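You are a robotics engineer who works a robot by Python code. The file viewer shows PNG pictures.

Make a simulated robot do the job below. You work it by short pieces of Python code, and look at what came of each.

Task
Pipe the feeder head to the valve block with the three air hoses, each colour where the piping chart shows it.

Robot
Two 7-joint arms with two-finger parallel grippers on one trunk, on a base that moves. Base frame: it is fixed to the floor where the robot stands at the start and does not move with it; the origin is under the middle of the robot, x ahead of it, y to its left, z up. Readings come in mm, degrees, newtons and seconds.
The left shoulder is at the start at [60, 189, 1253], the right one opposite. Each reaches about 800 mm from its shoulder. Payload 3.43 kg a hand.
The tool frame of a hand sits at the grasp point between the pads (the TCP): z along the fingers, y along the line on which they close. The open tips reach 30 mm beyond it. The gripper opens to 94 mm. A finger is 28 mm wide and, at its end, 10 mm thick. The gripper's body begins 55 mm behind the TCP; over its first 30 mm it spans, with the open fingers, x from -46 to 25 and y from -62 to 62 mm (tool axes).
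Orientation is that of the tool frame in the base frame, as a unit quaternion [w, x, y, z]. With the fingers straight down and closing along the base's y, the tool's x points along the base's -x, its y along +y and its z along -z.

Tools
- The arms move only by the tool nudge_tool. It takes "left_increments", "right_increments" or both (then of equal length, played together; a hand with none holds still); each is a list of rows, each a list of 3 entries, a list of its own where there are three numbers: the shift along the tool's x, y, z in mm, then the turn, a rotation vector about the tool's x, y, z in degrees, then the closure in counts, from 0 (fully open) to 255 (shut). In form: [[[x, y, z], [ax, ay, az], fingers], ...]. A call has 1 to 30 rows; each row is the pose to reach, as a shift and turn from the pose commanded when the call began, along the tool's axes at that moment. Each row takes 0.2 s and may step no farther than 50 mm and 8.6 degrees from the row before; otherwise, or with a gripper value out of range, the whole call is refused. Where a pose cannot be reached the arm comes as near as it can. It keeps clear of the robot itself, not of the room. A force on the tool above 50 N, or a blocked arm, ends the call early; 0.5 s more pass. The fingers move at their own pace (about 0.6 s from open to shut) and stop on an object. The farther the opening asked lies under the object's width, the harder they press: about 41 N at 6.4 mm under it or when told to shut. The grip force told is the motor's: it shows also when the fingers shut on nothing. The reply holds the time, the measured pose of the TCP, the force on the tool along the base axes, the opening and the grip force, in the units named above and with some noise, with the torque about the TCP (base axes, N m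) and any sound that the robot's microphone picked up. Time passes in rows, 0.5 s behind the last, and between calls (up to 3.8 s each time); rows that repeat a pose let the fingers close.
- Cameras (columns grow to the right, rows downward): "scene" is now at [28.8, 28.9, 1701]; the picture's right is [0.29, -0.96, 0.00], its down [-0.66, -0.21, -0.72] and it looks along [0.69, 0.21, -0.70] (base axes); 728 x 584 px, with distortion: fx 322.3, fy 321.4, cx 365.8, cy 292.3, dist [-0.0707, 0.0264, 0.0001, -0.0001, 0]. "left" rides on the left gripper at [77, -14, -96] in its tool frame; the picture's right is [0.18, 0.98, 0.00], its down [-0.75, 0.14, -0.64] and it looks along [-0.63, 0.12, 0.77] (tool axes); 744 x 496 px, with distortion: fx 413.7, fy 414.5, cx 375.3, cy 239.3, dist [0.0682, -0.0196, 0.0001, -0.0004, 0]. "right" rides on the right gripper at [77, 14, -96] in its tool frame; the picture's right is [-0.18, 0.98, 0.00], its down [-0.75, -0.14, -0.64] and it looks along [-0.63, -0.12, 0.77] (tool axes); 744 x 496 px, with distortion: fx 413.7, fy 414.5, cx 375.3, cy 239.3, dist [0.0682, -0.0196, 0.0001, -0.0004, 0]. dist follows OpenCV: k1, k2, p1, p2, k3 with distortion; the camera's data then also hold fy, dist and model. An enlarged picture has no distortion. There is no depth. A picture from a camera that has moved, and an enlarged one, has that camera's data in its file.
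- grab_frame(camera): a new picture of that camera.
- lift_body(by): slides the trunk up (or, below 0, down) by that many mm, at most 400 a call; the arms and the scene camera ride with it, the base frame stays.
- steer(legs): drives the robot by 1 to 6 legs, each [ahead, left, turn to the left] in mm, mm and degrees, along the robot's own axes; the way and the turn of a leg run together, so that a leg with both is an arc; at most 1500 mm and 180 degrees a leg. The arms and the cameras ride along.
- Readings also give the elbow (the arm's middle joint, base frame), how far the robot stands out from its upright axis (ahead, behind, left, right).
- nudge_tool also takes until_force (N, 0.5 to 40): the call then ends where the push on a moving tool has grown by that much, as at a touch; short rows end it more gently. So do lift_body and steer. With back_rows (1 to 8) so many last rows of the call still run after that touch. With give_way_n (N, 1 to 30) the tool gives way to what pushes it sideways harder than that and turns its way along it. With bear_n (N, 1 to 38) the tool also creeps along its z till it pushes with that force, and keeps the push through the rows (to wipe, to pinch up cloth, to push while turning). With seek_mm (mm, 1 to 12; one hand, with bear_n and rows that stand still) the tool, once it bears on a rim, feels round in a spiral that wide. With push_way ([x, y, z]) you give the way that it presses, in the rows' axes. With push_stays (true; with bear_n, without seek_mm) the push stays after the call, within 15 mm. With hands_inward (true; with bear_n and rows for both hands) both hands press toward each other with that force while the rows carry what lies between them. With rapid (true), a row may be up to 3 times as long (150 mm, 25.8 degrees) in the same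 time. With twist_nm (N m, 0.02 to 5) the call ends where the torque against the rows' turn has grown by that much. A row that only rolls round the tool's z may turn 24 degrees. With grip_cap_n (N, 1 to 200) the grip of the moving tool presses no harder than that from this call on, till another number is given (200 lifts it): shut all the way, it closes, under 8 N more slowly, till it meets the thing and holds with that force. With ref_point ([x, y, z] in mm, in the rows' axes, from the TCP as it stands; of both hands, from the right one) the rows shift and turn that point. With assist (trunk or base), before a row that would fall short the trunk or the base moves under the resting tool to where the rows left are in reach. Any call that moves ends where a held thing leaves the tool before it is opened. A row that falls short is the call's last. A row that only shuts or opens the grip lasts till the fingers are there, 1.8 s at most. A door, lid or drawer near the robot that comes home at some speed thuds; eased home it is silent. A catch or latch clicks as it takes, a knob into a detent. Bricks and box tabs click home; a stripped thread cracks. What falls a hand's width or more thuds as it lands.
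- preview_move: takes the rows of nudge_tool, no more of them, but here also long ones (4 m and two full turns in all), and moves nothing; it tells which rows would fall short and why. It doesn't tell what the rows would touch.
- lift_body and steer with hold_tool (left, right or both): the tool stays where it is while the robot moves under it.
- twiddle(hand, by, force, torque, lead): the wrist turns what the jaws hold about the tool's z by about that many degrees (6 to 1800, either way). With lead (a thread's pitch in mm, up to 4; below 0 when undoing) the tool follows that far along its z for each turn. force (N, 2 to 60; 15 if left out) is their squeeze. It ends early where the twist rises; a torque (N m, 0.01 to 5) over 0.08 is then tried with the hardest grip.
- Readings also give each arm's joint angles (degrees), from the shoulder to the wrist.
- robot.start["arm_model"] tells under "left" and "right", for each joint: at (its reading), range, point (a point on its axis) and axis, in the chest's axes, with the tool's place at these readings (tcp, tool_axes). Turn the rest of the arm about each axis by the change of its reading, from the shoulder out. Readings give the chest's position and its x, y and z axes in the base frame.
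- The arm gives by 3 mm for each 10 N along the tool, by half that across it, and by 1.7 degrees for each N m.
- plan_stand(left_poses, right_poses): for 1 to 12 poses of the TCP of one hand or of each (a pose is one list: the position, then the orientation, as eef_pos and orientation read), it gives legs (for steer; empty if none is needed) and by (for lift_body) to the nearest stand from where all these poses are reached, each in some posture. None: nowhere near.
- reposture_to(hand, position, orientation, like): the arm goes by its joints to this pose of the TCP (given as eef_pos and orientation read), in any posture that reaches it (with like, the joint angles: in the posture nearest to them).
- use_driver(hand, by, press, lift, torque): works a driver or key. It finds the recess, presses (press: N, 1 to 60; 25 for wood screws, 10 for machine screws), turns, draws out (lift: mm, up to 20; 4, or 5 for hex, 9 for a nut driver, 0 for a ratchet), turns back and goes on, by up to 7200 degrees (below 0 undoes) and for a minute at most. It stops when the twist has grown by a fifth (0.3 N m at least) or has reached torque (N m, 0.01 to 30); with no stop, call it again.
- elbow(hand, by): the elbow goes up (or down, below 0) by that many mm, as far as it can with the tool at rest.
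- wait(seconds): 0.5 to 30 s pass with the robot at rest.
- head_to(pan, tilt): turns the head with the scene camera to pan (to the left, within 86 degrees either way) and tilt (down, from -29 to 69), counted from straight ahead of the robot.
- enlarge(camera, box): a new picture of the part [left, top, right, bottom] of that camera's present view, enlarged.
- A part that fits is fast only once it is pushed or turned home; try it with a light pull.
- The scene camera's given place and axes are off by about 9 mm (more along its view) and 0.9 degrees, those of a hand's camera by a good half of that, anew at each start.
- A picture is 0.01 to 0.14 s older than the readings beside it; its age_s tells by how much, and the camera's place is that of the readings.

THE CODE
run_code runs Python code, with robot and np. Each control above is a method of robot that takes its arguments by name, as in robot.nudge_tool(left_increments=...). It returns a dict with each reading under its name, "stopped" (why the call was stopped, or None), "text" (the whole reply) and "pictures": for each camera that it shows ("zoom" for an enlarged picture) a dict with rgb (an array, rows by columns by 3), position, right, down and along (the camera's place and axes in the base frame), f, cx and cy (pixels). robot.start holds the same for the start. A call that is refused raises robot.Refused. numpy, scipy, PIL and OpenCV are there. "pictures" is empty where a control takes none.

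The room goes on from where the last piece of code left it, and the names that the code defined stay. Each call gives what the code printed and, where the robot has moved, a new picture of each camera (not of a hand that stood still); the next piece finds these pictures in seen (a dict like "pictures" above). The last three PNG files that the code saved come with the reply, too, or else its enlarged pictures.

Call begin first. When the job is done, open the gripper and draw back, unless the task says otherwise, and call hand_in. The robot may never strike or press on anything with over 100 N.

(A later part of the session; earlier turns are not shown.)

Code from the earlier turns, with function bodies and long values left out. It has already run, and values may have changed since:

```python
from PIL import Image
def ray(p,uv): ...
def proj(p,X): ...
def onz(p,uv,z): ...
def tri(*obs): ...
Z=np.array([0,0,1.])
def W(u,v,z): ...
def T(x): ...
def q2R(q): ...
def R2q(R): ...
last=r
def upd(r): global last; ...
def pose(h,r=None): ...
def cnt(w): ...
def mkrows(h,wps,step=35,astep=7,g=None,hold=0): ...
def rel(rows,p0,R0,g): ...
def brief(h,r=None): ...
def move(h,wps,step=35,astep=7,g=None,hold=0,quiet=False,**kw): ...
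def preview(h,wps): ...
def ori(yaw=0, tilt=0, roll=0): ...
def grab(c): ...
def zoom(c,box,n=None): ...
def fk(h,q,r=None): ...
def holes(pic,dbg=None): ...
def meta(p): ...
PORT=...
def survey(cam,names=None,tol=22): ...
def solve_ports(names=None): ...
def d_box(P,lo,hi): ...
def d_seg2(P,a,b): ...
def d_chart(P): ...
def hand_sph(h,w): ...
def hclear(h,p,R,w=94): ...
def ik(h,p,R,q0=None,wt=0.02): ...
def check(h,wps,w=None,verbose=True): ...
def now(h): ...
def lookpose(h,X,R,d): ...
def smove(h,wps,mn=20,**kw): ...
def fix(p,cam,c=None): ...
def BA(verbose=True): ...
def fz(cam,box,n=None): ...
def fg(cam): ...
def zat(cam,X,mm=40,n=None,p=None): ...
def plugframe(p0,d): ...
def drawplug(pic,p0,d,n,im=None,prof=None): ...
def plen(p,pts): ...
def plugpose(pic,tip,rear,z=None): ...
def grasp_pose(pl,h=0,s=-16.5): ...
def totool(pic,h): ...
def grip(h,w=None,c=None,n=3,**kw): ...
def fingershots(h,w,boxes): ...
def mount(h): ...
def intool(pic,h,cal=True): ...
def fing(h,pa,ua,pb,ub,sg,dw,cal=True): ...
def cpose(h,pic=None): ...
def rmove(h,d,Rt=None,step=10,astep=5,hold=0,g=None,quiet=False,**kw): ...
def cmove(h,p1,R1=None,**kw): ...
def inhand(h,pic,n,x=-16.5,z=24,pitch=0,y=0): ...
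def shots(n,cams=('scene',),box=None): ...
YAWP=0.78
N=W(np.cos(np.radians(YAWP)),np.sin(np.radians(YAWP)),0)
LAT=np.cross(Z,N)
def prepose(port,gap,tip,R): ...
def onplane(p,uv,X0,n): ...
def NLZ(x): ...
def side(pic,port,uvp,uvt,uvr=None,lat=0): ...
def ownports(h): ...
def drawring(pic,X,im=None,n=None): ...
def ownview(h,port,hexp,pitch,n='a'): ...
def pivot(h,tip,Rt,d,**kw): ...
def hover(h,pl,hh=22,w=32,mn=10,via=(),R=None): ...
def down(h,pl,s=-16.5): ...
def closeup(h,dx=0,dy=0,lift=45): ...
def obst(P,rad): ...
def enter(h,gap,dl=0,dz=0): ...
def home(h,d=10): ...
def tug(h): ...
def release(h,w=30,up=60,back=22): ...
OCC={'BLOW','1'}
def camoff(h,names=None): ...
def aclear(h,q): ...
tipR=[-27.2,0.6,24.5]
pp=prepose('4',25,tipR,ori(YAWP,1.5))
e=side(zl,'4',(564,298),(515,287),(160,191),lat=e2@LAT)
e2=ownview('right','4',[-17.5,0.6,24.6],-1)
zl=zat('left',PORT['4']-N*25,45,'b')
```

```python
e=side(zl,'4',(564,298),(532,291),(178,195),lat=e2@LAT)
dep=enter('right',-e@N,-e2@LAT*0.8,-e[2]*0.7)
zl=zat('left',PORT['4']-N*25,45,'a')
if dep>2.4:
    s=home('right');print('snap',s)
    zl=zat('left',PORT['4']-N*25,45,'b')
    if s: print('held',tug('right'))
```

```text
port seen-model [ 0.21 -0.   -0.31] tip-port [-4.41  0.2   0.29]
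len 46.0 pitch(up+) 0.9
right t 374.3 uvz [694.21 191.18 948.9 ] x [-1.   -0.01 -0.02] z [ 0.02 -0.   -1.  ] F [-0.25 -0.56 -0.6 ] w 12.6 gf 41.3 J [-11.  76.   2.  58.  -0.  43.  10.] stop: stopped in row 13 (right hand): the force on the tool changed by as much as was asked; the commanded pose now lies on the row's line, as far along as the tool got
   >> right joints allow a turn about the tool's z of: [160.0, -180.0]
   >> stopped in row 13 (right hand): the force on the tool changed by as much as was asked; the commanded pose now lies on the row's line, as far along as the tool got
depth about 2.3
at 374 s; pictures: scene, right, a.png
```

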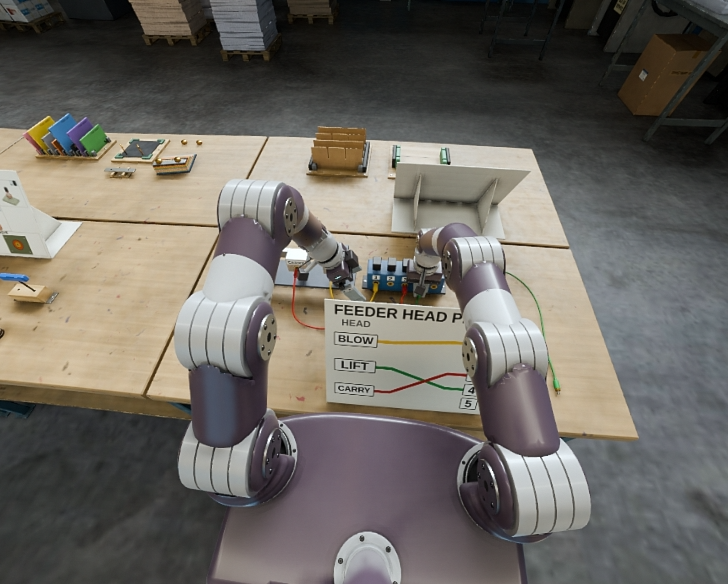

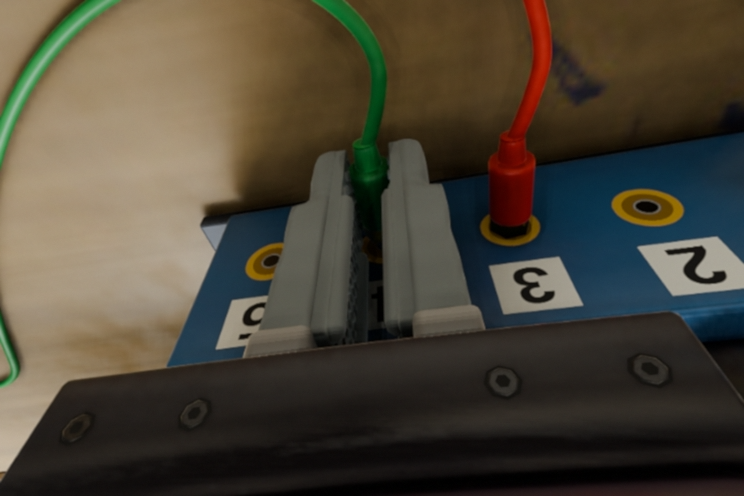

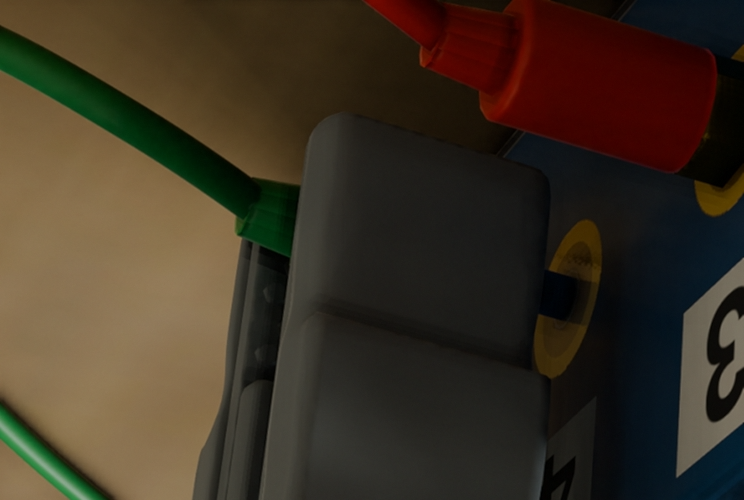

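```python
s=home('right');print('snap',s)
zl=zat('left',PORT['4']-N*25,45,'b')
if s: print('held',tug('right'))
```

```text
right t 377.6 uvz [701.05 191.68 947.3 ] x [-1.   -0.01 -0.01] z [ 0.01 -0.   -1.  ] F [-9.38 -1.9   0.  ] w 12.6 gf 40.4 J [-10.  78.   1.  54.  -0.  47.  10.] stop: None
   >> right joints allow a turn about the tool's z of: [160.0, -180.0]
   >> heard: snap
snap True
right t 380.4 uvz [700.96 191.7  947.1 ] x [-1.   -0.01 -0.02] z [ 0.02 -0.   -1.  ] F [ 1.77  0.06 -0.7 ] w 12.6 gf 40.6 J [-10.  77.   2.  55.  -0.  45.  10.] stop: stopped in row 5 (right hand): the force on the tool changed by as much as was asked; the commanded pose now lies on the row's line, as far along as the tool got
   >> right joints allow a turn about the tool's z of: [160.0, -180.0]
   >> stopped in row 5 (right hand): the force on the tool changed by as much as was asked; the commanded pose now lies on the row's line, as far along as the tool got
held True
at 380 s; pictures: scene, right, b.png
```

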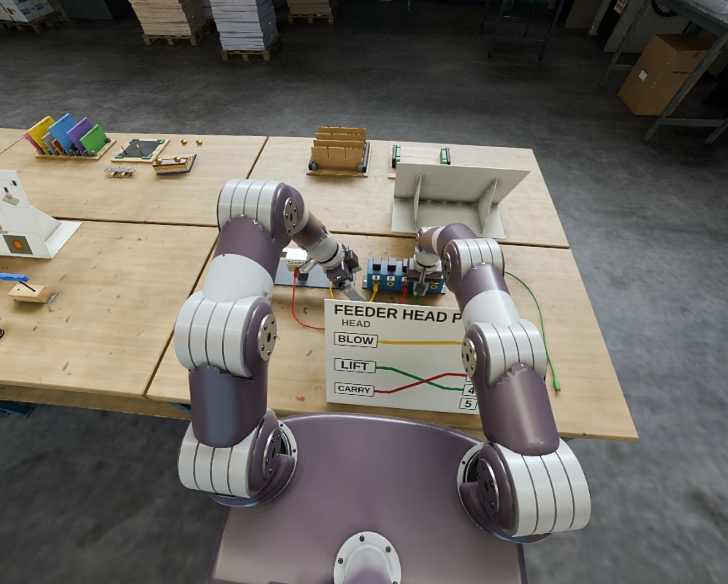

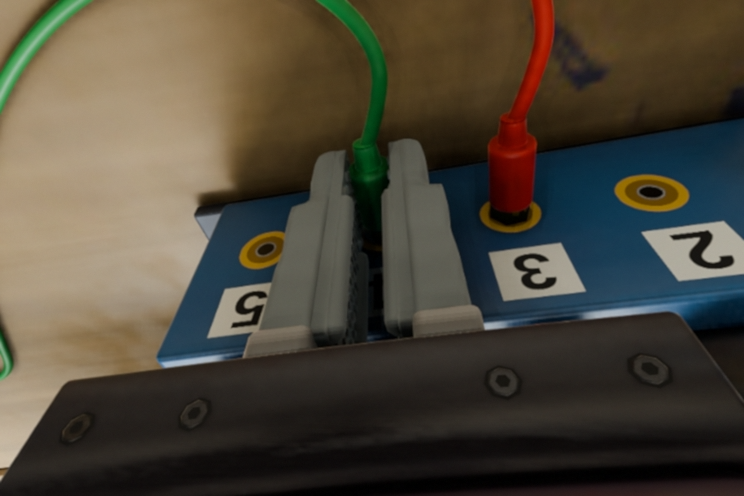

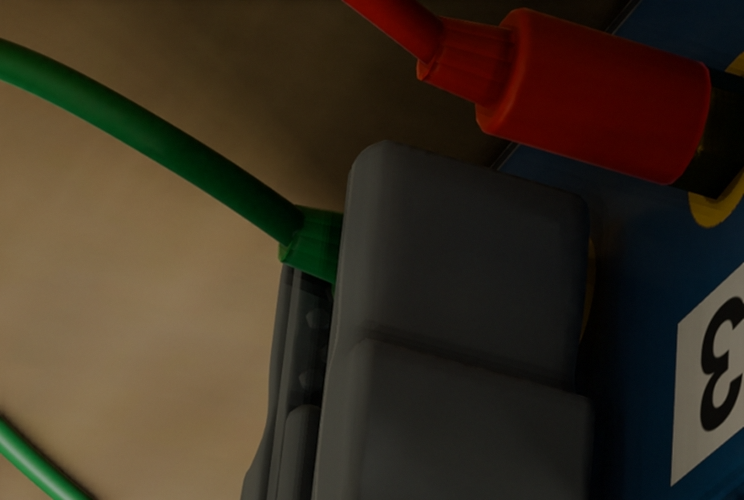

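```python
OCC.add('4')
release('right',w=27)
zl=zat('left',PORT['4']-N*20,55,'a')
r=smove('right',[(W(660,120,1060),ori(30,0)),(W(620,-70,1085),ori(45,0)),(W(480,-110,1130),ori(20,0))],mn=15,g=0)
r=smove('left',[(W(628,420,1085),ori(-60,10)),(W(650,430,1090),ori(0,0)),(W(635,470,1090),ori(70,0))],mn=15,g=cnt(29))
upd(robot.head_to(pan=-75,tilt=55));Sx=grab('scene');Image.fromarray(Sx['rgb']).save('b.png')
upd(robot.head_to(pan=0,tilt=55));
```

```text
right t 384.1 uvz [ 674.28  191.62 1012.8 ] x [-1.   -0.01 -0.03] z [ 0.03 -0.   -1.  ] F [-0.09  0.44 -1.2 ] w 26.6 gf 0.0 J [-11.  61.   5.  70.  -0.  42.  11.] stop: None
   >> right joints allow a turn about the tool's z of: [160.0, -180.0]
 now hand {'chart': 54, 'table': 102, 'head': 141, 'valve': 33} arm {'chart': 110, 'table': 296, 'head': 234, 'valve': 187}
 chk hand {'chart': 38, 'table': 118, 'head': 166, 'valve': 44} arm {'chart': 121, 'table': 311, 'head': 258, 'valve': 202} ikerr 0.0 q [ 33.  25.  11. 108.   0.  36. -53.]
right t 388.3 uvz [ 479.76 -113.6  1128.3 ] x [-0.94 -0.34  0.  ] z [-0.    0.01 -1.  ] F [-0.22 -0.05 -0.1 ] w 94.0 gf 0.1 J [ 33.  24.  14. 106.   0.  37. -54.] stop: None
   >> right joints allow a turn about the tool's z of: [220.0, -120.0]
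 now hand {'chart': 57, 'table': 217, 'head': 519, 'valve': 325} arm {'chart': 180, 'table': 369, 'head': 597, 'valve': 444}
 chk hand {'chart': 37, 'table': 149, 'head': 38, 'valve': 76} arm {'chart': 105, 'table': 330, 'head': 213, 'valve': 265} ikerr 0.0 q [ 0. 43.  9. 84.  0. 43. 70.]
left t 394.2 uvz [ 635.94  471.32 1089.9 ] x [-0.34 -0.94 -0.  ] z [ 0.  0. -1.] F [-0.37 -0.21  0.1 ] w 28.9 gf 0.0 J [ 0. 43. 10. 84.  0. 43. 70.] stop: None
   >> left joints allow a turn about the tool's z of: [240.0, -100.0]
 now hand {'chart': 74, 'table': 179, 'head': 69, 'valve': 146} arm {'chart': 157, 'table': 369, 'head': 237, 'valve': 297}
at 398 s; pictures: scene, right, left, a.png, b.png
```

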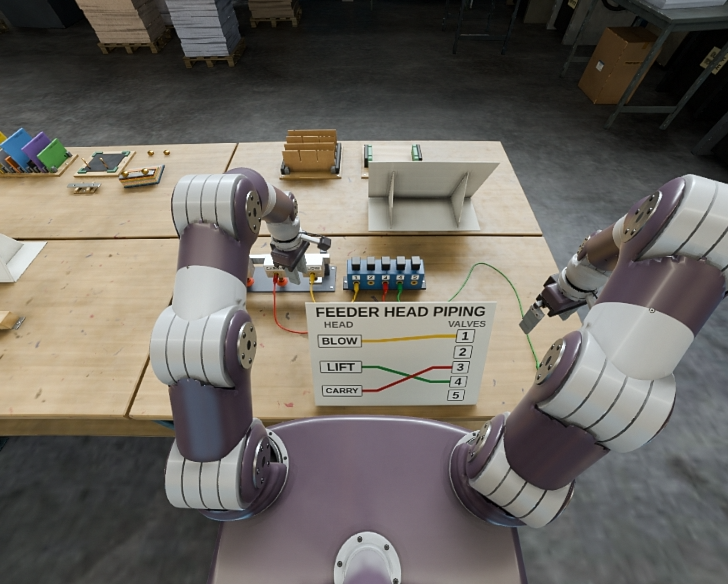

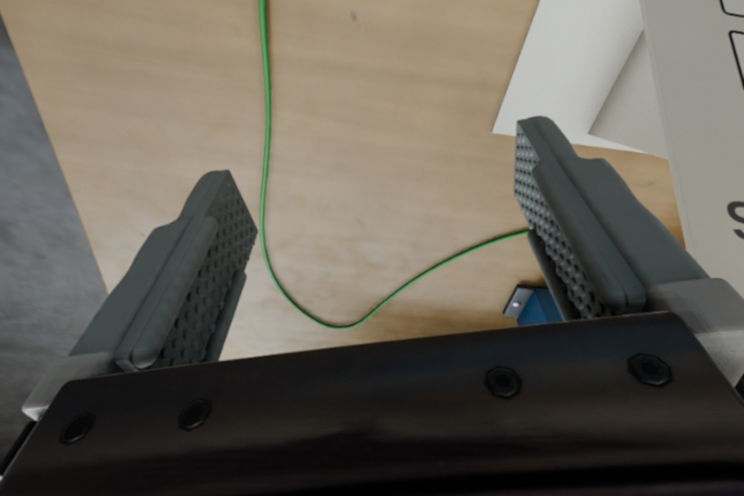

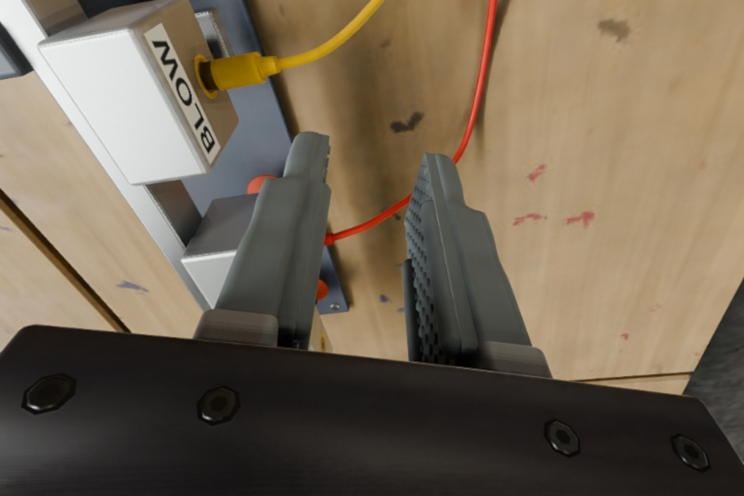

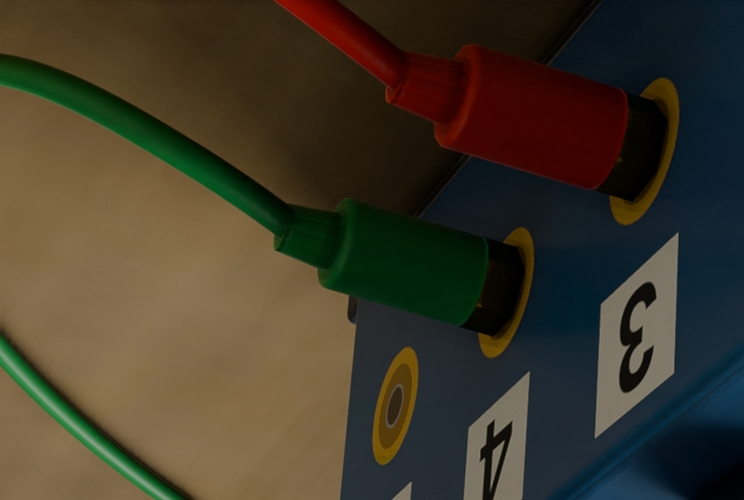

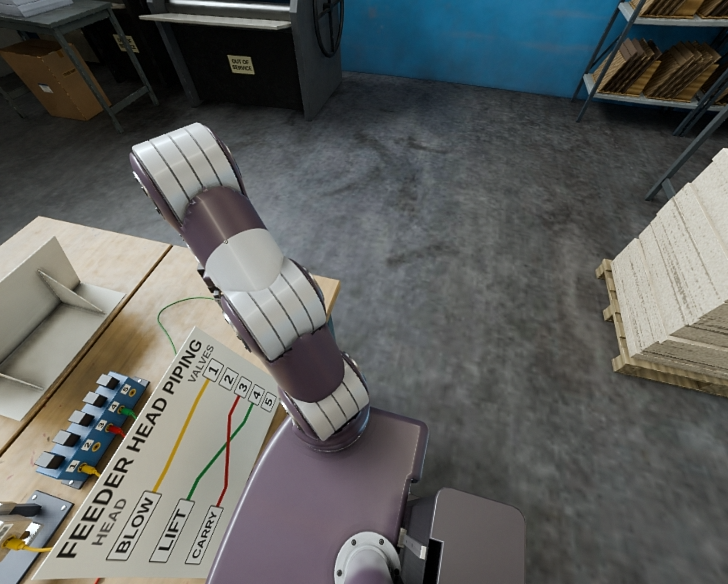

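```python
pal=[T(onz(Sx,uv,0)) for uv in[(612,372),(596,275)]];print(pal)
if max(p[0] for p in pal)<-400:
    r=upd(robot.steer(legs=[[0,-380,0]]));print(r['stopped'],T([*r['robot x, y, heading'][:2],0]),r['robot x, y, heading']);brief('left');now('left')
    r=smove('left',[(W(635,-30,1090),ori(80,0))],mn=15)
    r=upd(robot.steer(legs=[[-15,-90,0],[-30,-40,0],[0,-255,0]]));print(r['stopped'],T([*r['robot x, y, heading'][:2],0]),r['robot x, y, heading']);brief('left');now('left')
```

```text
[array([-1129.48,  -775.36,     0.  ]), array([-1140.56, -1507.93,     0.  ])]
None [102.19 -95.65   0.  ] [123.0, -66.8, 14.7]
left t 400.9 uvz [ 633.06   95.3  1090.2 ] x [-0.33 -0.94 -0.  ] z [ 0. -0. -1.] F [ 0.24  0.14 -0.7 ] w 28.9 gf 0.1 J [ 0. 43. 10. 84.  0. 43. 70.] stop: None
 now hand {'chart': 58, 'table': 180, 'head': 287, 'valve': 102} arm {'chart': 151, 'table': 370, 'head': 361, 'valve': 274}
 chk hand {'chart': 58, 'table': 180, 'head': 308, 'valve': 111} arm {'chart': 151, 'table': 370, 'head': 378, 'valve': 276} ikerr 0.0 q [-15.  46.   8.  79.   0.  47.  94.]
left t 402.4 uvz [ 633.88  -28.5  1089.1 ] x [-0.18 -0.98 -0.  ] z [ 0.  0. -1.] F [0.24 0.14 0.4 ] w 28.9 gf 0.0 J [-15.  46.   9.  79.  -0.  46.  95.] stop: None
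   >> left joints allow a turn about the tool's z of: [260.0, -70.0]
 now hand {'chart': 63, 'table': 179, 'head': 395, 'valve': 172} arm {'chart': 153, 'table': 370, 'head': 458, 'valve': 310}
None [  61.4  -470.05    0.  ] [177.9, -439.4, 15.1]
left t 405.9 uvz [ 591.02 -404.13 1089.8 ] x [-0.17 -0.98 -0.  ] z [ 0.  0. -1.] F [-0.19  0.05  0.1 ] w 28.9 gf 0.2 J [-15.  46.   9.  79.   0.  46.  94.] stop: None
 now hand {'chart': 350, 'table': 180, 'head': 765, 'valve': 517} arm {'chart': 391, 'table': 374, 'head': 803, 'valve': 583}
at 406 s; pictures: scene, right, left
```

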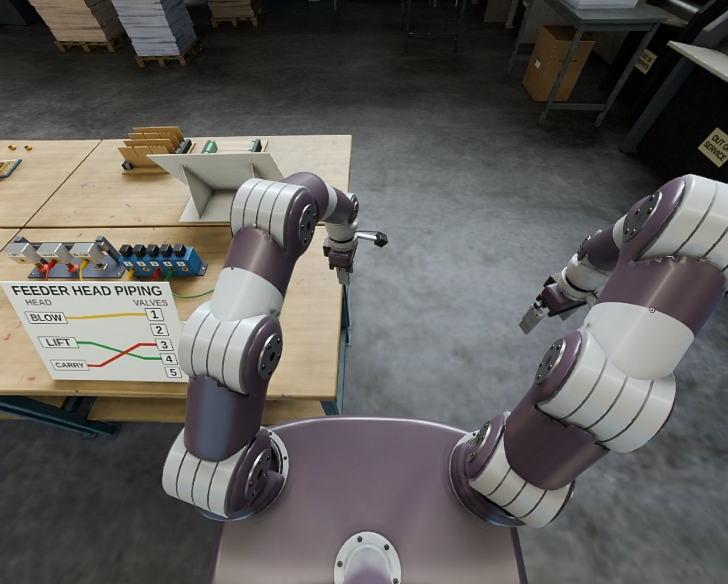

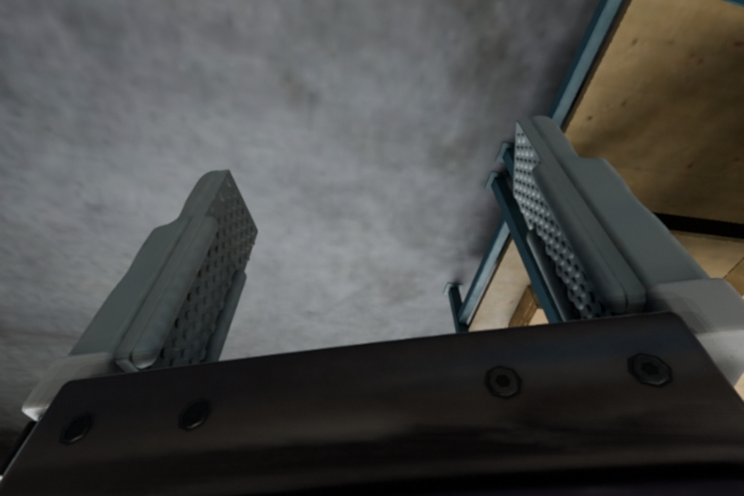

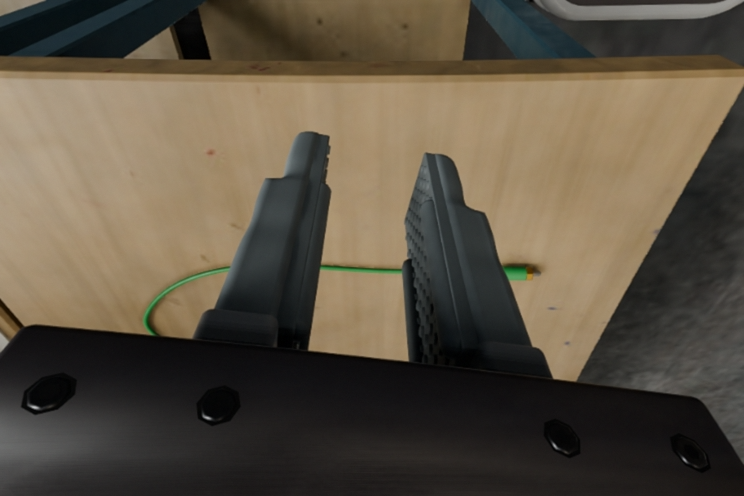

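```python
r=smove('left',[(W(500,-250,1060),ori(135,0)),(W(458,-192,1000),ori(180.4,0))],mn=15,hold=2)
za=zat('left',W(447,-192,887),45,'a')
```

```text
chk hand {'chart': 127, 'table': 90, 'head': 575, 'valve': 338} arm {'chart': 165, 'table': 283, 'head': 626, 'valve': 422} ikerr 0.0 q [ 15.  36.  25. 105.   1.  14. 164.]
left t 409.6 uvz [ 458.75 -190.28  999.4 ] x [1.   0.01 0.  ] z [ 0.   -0.01 -1.  ] F [0.34 0.12 0.  ] w 28.9 gf 0.0 J [ 15.  35.  26. 104.   2.  14. 164.] stop: None
   >> left joints allow a turn about the tool's z of: [330.0, 0.0]
 now hand {'chart': 125, 'table': 89, 'head': 572, 'valve': 336} arm {'chart': 162, 'table': 283, 'head': 623, 'valve': 420}
at 410 s; pictures: scene, left, a.png
```

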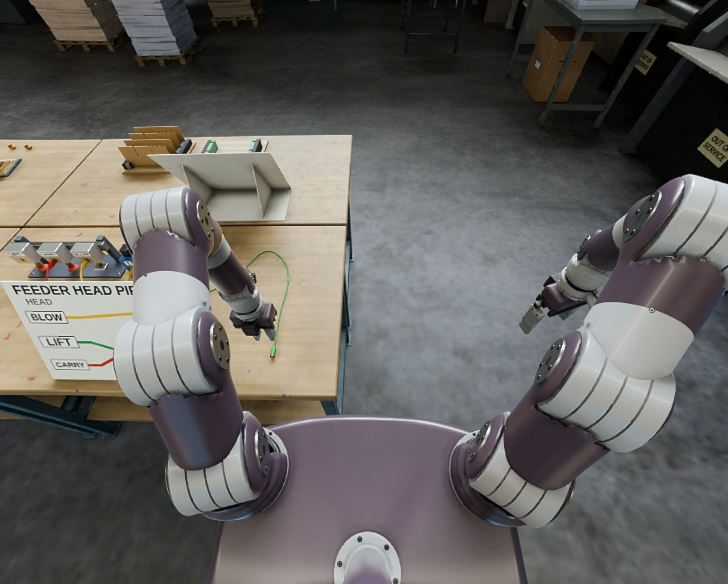

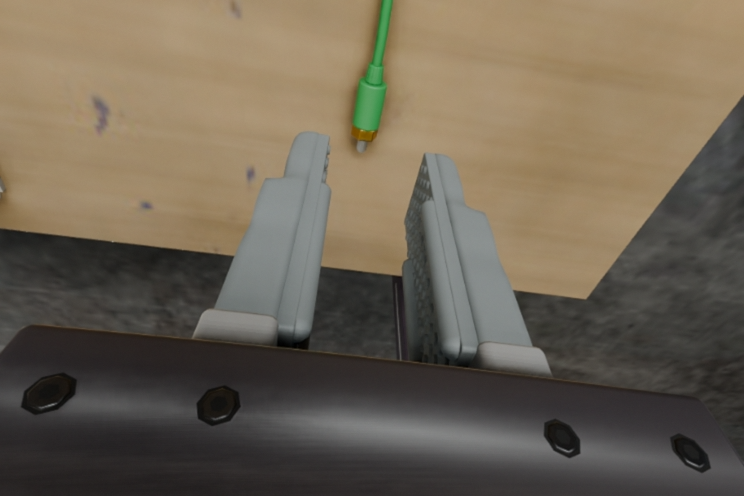

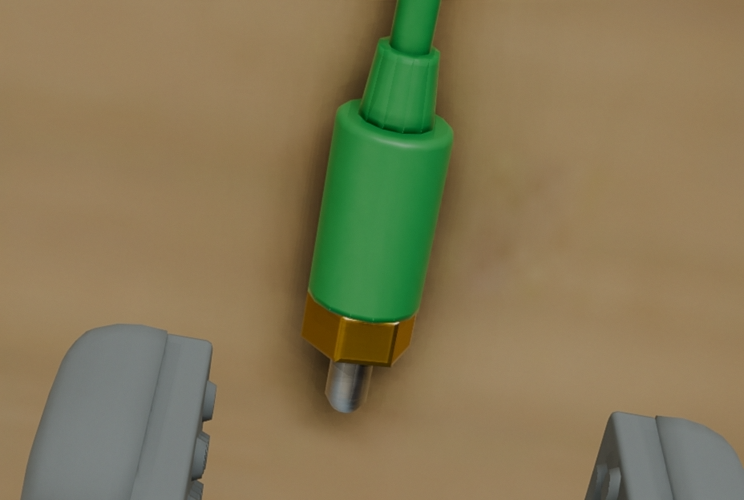

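```python
pGB=plugpose(za,(344,405),(410,44))
zh=hover('left',pGB,w=29)
if zh is not None: zt=down('left',pGB)
```

```text
hexface [ 436.1  -192.06  887.  ] yaw -179.7 len 45.3
 chk hand {'chart': 126, 'table': 47, 'head': 565, 'valve': 328} arm {'chart': 158, 'table': 240, 'head': 619, 'valve': 405} ikerr 0.0 q [ 15.  41.  29. 101.   1.   9. 165.]
left t 410.5 uvz [ 451.28 -192.37  957.4 ] x [ 1.  0. -0.] z [-0.  0. -1.] F [-0.53 -1.62 -1.4 ] w 28.9 gf 0.1 J [ 15.  41.  29. 101.  -1.   9. 166.] stop: None
   >> left joints allow a turn about the tool's z of: [340.0, 0.0]
 now hand {'chart': 128, 'table': 47, 'head': 566, 'valve': 329} arm {'chart': 159, 'table': 241, 'head': 621, 'valve': 407}
left t 414.8 uvz [ 454.5 -193.1  909.7] x [ 1.  0. -0.] z [-0.  0. -1.] F [-0.48  0.95 -0.1 ] w 28.9 gf 0.1 J [ 14.  49.  30.  95.  -1.   6. 167.] stop: stopped in row 8 (left hand): the force on the tool changed by as much as was asked; the commanded pose now lies on the row's line, as far along as the tool got
   >> left joints allow a turn about the tool's z of: [340.0, -10.0]
   >> stopped in row 8 (left hand): the force on the tool changed by as much as was asked; the commanded pose now lies on the row's line, as far along as the tool got
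at 415 s; pictures: scene, left, a.png, b.png
```

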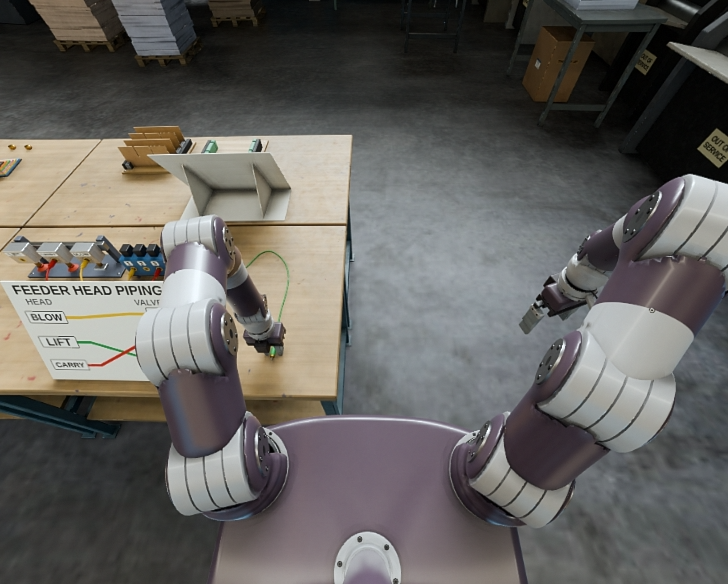

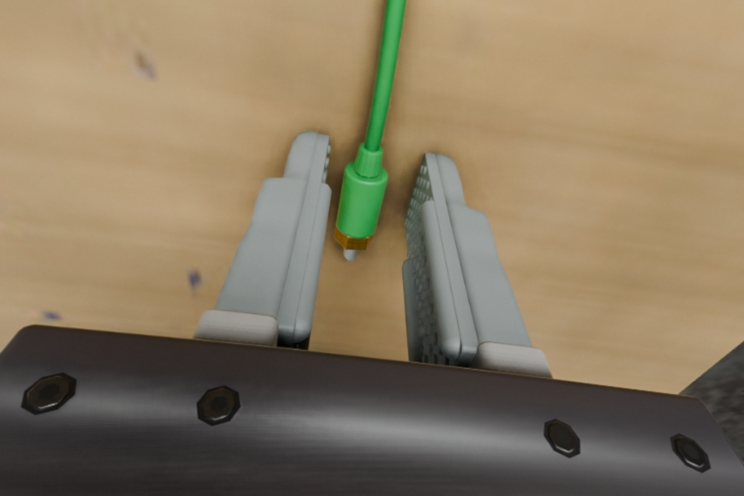

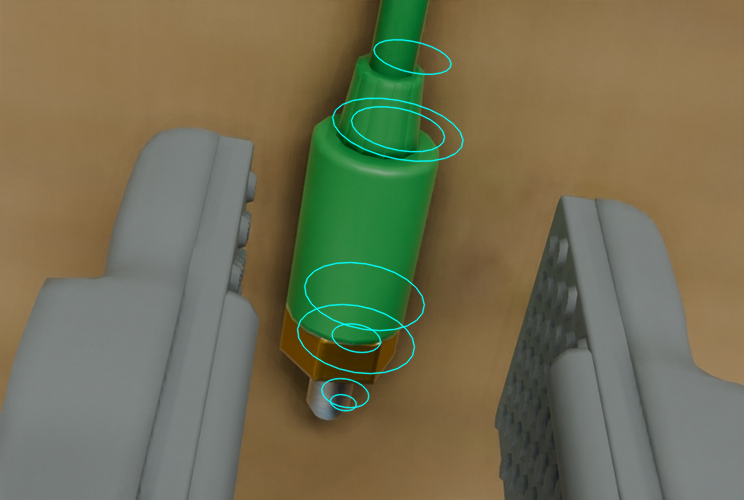

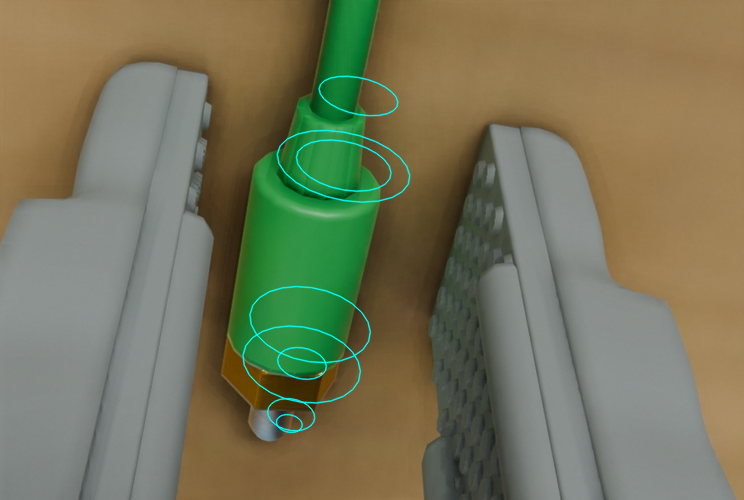

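```python
zt=closeup('left',-1.4,-2.8,lift=60)
r=smove('left',[(W(490,-170,1020),ori(160,0)),(W(560,-135,1060),ori(135,0)),(W(620,-120,1070),ori(100,0))],step=12,astep=4,mn=15)
shots('a',box=[80,190,360,414])
```

```text
left t 417.5 uvz [ 452.1  -190.82  910.9 ] x [ 1.    0.01 -0.  ] z [-0.  0. -1.] F [ 0.34  0.53 -0.4 ] w 12.8 gf 41.3 J [ 15.  49.  30.  95.  -2.   6. 167.] stop: None
   >> left joints allow a turn about the tool's z of: [340.0, -10.0]
left t 419.1 uvz [ 452.64 -192.31  972.  ] x [ 1.    0.01 -0.  ] z [-0.  0. -1.] F [-0.1   0.03 -0.2 ] w 12.8 gf 41.2 J [ 15.  38.  29. 102.  -1.  11. 166.] stop: None
   >> left joints allow a turn about the tool's z of: [330.0, 0.0]
 chk hand {'chart': 77, 'table': 77, 'head': 466, 'valve': 245} arm {'chart': 140, 'table': 270, 'head': 529, 'valve': 347} ikerr 0.0 q [18. 56.  7. 65.  0. 52. 82.]
left t 424.1 uvz [ 620.42 -117.89 1067.7 ] x [ 0.18 -0.98  0.  ] z [ 0.  0. -1.] F [ 0.27 -0.17  0.7 ] w 12.9 gf 41.0 J [18. 56.  7. 65.  0. 52. 82.] stop: None
   >> left joints allow a turn about the tool's z of: [250.0, -90.0]
 now hand {'chart': 94, 'table': 157, 'head': 463, 'valve': 241} arm {'chart': 164, 'table': 352, 'head': 528, 'valve': 346}
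at 424 s; pictures: scene, left, b.png, a.png
```

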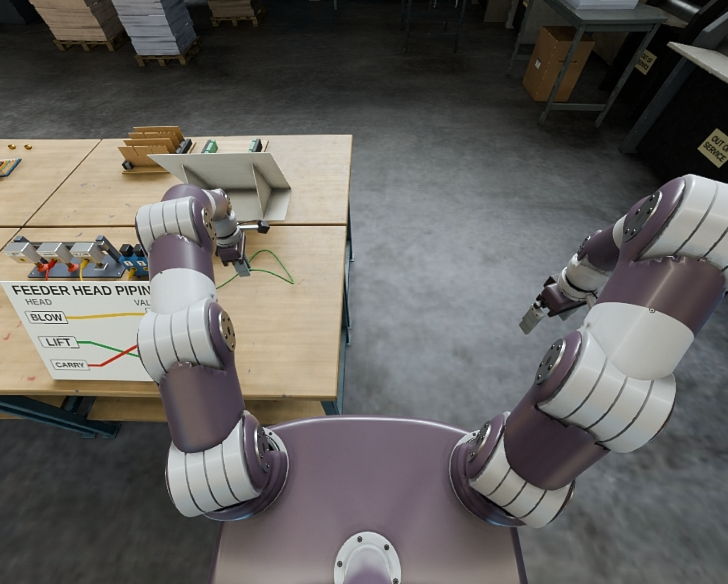

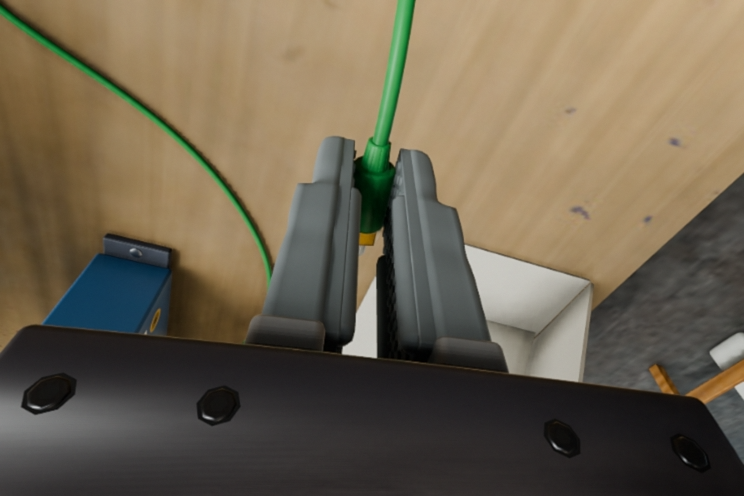

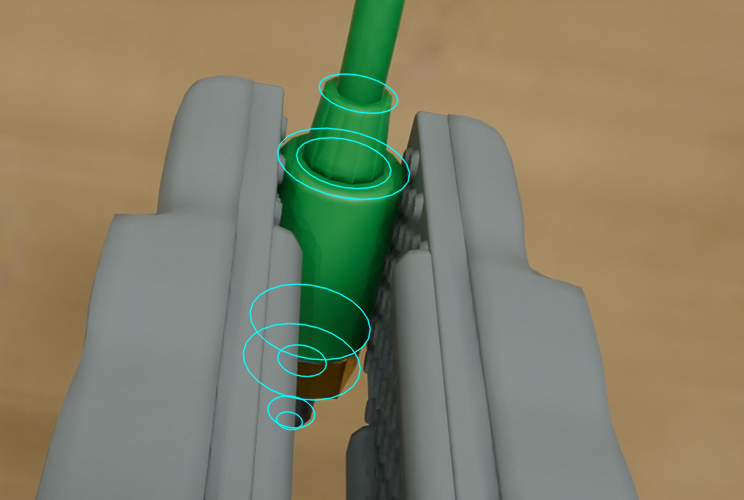

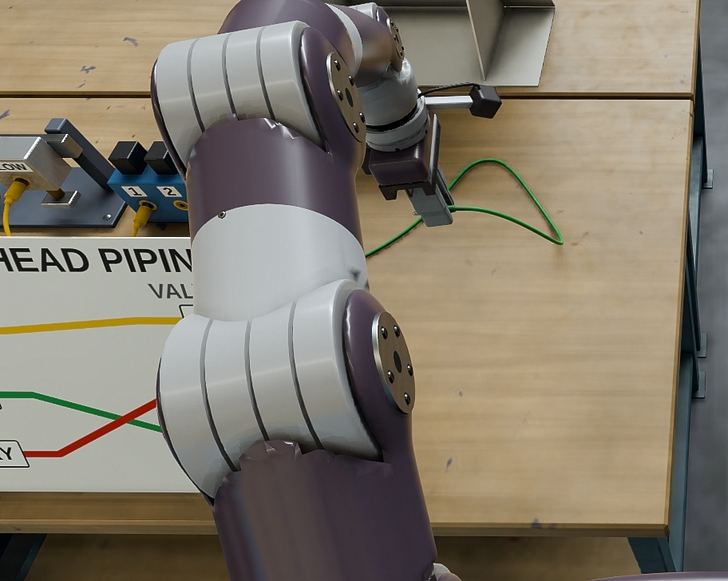

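```python
def base():
    x,y,hd=last['robot x, y, heading'];b=T([x,y,0]);print('base',b[:2],hd,last['stopped']);return b
p,R=pose('left');print([{k:int(v) for k,v in hclear('left',p+LAT*d,R,14).items()} for d in (150,380,560,750)])
upd(robot.steer(legs=[[0,200,0],[0,190,0]]));base();brief('left');now('left')
upd(robot.head_to(pan=15,tilt=55))
shots('a',box=[260,190,540,414])
upd(robot.steer(legs=[[42,0,0]],hold_tool='left'));base();brief('left');now('left');now('right')
```

```text
[{'chart': 39, 'table': 157, 'head': 322, 'valve': 129}, {'chart': 35, 'table': 157, 'head': 140, 'valve': 106}, {'chart': 39, 'table': 157, 'head': 86, 'valve': 134}, {'chart': 154, 'table': 157, 'head': 88, 'valve': 262}]
base [ 59.73 -76.94] 15.4 None
left t 427.4 uvz [ 613.29  277.26 1067.2 ] x [ 0.18 -0.98  0.01] z [-0.   -0.01 -1.  ] F [0.27 0.24 0.1 ] w 12.9 gf 40.7 J [18. 56.  7. 65.  0. 52. 82.] stop: None
 now hand {'chart': 34, 'table': 157, 'head': 133, 'valve': 108} arm {'chart': 119, 'table': 352, 'head': 248, 'valve': 258}
base [102.25 -77.58] 15.3 None
left t 430.0 uvz [ 613.87  274.73 1068.8 ] x [ 0.18 -0.98  0.  ] z [-0. -0. -1.] F [ 1.28 -0.64  0.7 ] w 12.8 gf 40.6 J [19. 46. 12. 77.  0. 44. 80.] stop: None
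 now hand {'chart': 34, 'table': 158, 'head': 135, 'valve': 108} arm {'chart': 121, 'table': 352, 'head': 249, 'valve': 258}
 now hand {'chart': 399, 'table': 223, 'head': 835, 'valve': 593} arm {'chart': 393, 'table': 368, 'head': 852, 'valve': 680}
at 430 s; pictures: scene, right, left, a.png
```

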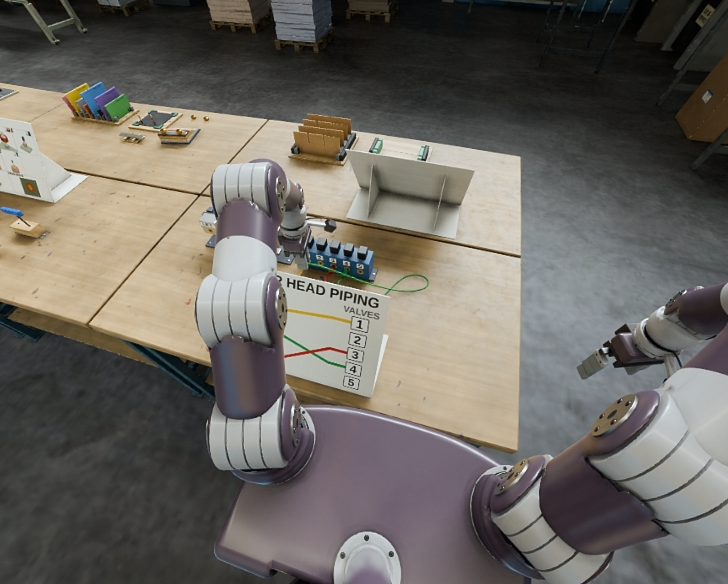

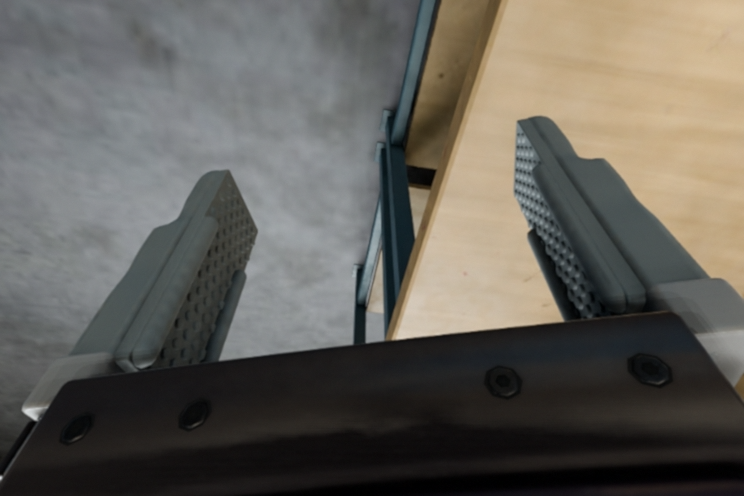

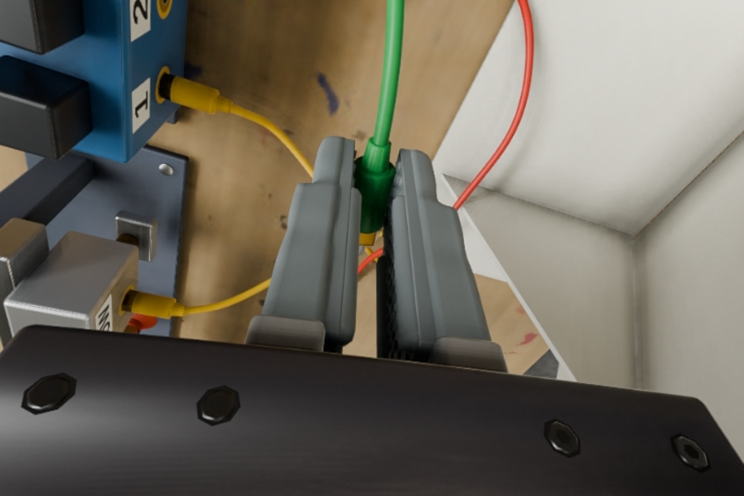

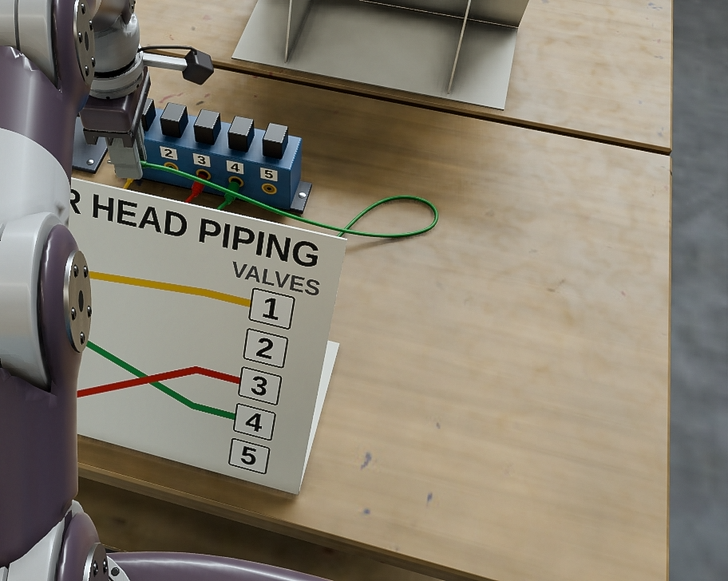

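```python
rmove('left',N*8,quiet=True)
p,R=pose('right');print({k:int(v) for k,v in hclear('right',p+LAT*340,R).items()})
upd(robot.steer(legs=[[0,170,0]]));base();brief('left')
shots('a',box=[260,190,540,414])
upd(robot.steer(legs=[[0,170,0]]));base();brief('left');now('left');now('right')
r=smove('right',[(W(610,-110,1100),ori(55,0)),(W(632,-20,1080),ori(85,8))],mn=15,hold=1)
```

```text
{'chart': 72, 'table': 219, 'head': 532, 'valve': 335}
base [97.48 91.38] 15.5 None
left t 432.6 uvz [ 616.67  447.71 1068.8 ] x [ 0.18 -0.98  0.  ] z [-0. -0. -1.] F [ 0.55 -0.66 -0.5 ] w 12.8 gf 41.0 J [19. 48. 12. 75.  0. 46. 80.] stop: None
base [ 92.85 261.23] 15.9 None
left t 434.6 uvz [ 614.38  619.02 1068.3 ] x [ 0.18 -0.98  0.  ] z [-0. -0. -1.] F [-0.63  0.37 -0.6 ] w 12.8 gf 40.7 J [19. 48. 12. 75.  0. 46. 80.] stop: None
 now hand {'chart': 149, 'table': 158, 'head': 85, 'valve': 252} arm {'chart': 202, 'table': 352, 'head': 227, 'valve': 367}
 now hand {'chart': 68, 'table': 219, 'head': 528, 'valve': 333} arm {'chart': 187, 'table': 371, 'head': 607, 'valve': 450}
 chk hand {'chart': 58, 'table': 168, 'head': 391, 'valve': 150} arm {'chart': 144, 'table': 361, 'head': 468, 'valve': 309} ikerr 0.0 q [  16.   48.    8.   78.   11.   47. -107.]
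right t 438.1 uvz [ 631.75  -21.23 1077.4 ] x [-0.08 -0.99 -0.14] z [ 0.01  0.14 -0.99] F [-0.41  0.   -0.2 ] w 94.0 gf 0.1 J [  16.   47.    9.   78.   11.   47. -108.] stop: None
   >> right joints allow a turn about the tool's z of: [280.0, -60.0]
 now hand {'chart': 58, 'table': 166, 'head': 392, 'valve': 150} arm {'chart': 143, 'table': 360, 'head': 471, 'valve': 311}
at 438 s; pictures: scene, right, left, a.png
```

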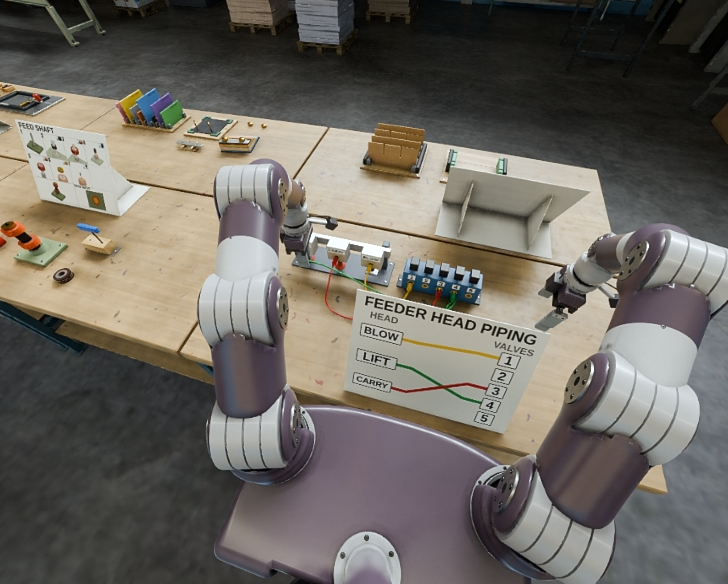

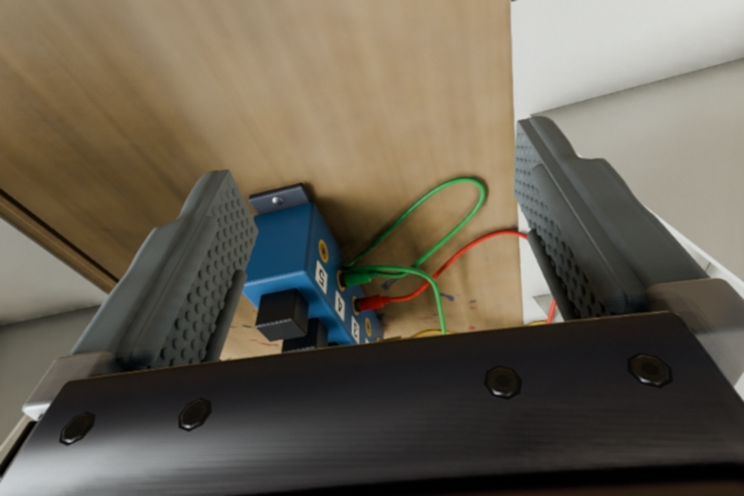

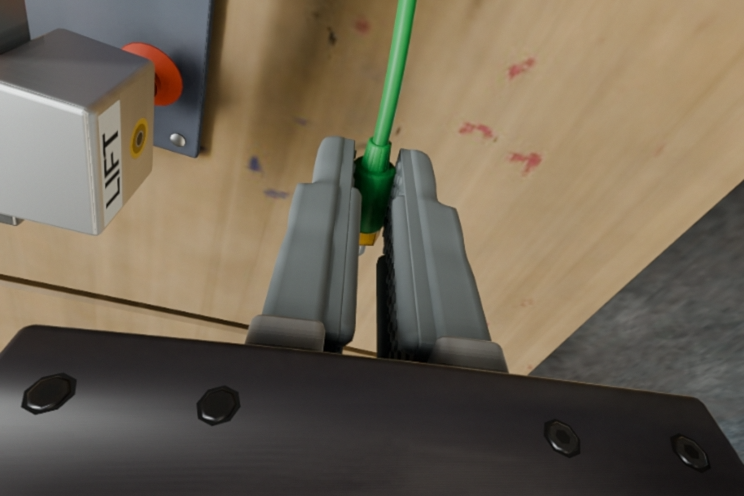

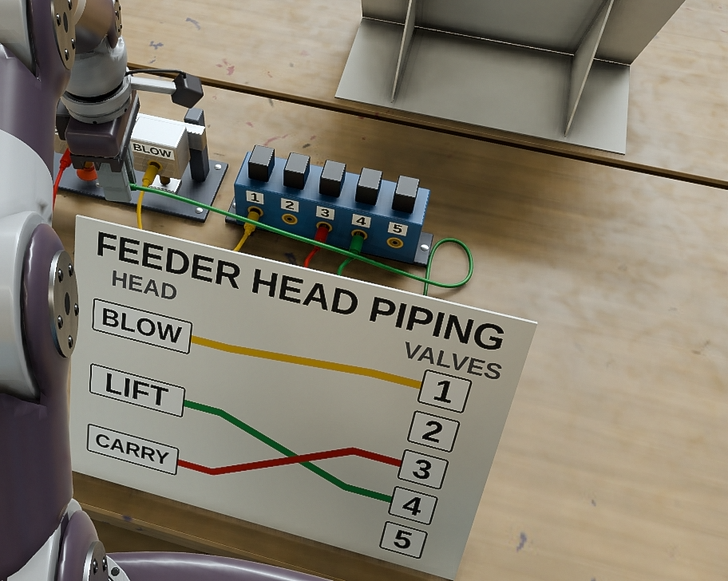

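```python
za=fz('right',[300,160,560,335],'a')
r=smove('right',[(W(635,90,1070),ori(80,-3))],mn=15,hold=2)
Pr=fg('right');zb=fz('right',[250,20,560,300],'b')
```

```text
chk hand {'chart': 56, 'table': 159, 'head': 274, 'valve': 71} arm {'chart': 137, 'table': 352, 'head': 342, 'valve': 251} ikerr 0.0 q [ -2.  47.  10.  80.  -4.  44. -74.]
right t 439.6 uvz [ 638.76   87.41 1070.1 ] x [-0.18 -0.98  0.05] z [-0.01 -0.05 -1.  ] F [-0.21  0.37  0.2 ] w 94.0 gf 0.1 J [ -2.  47.  10.  79.  -4.  44. -74.] stop: None
   >> right joints allow a turn about the tool's z of: [240.0, -100.0]
 now hand {'chart': 63, 'table': 159, 'head': 276, 'valve': 70} arm {'chart': 138, 'table': 354, 'head': 346, 'valve': 253}
at 440 s; pictures: scene, right, a.png, b.png
```

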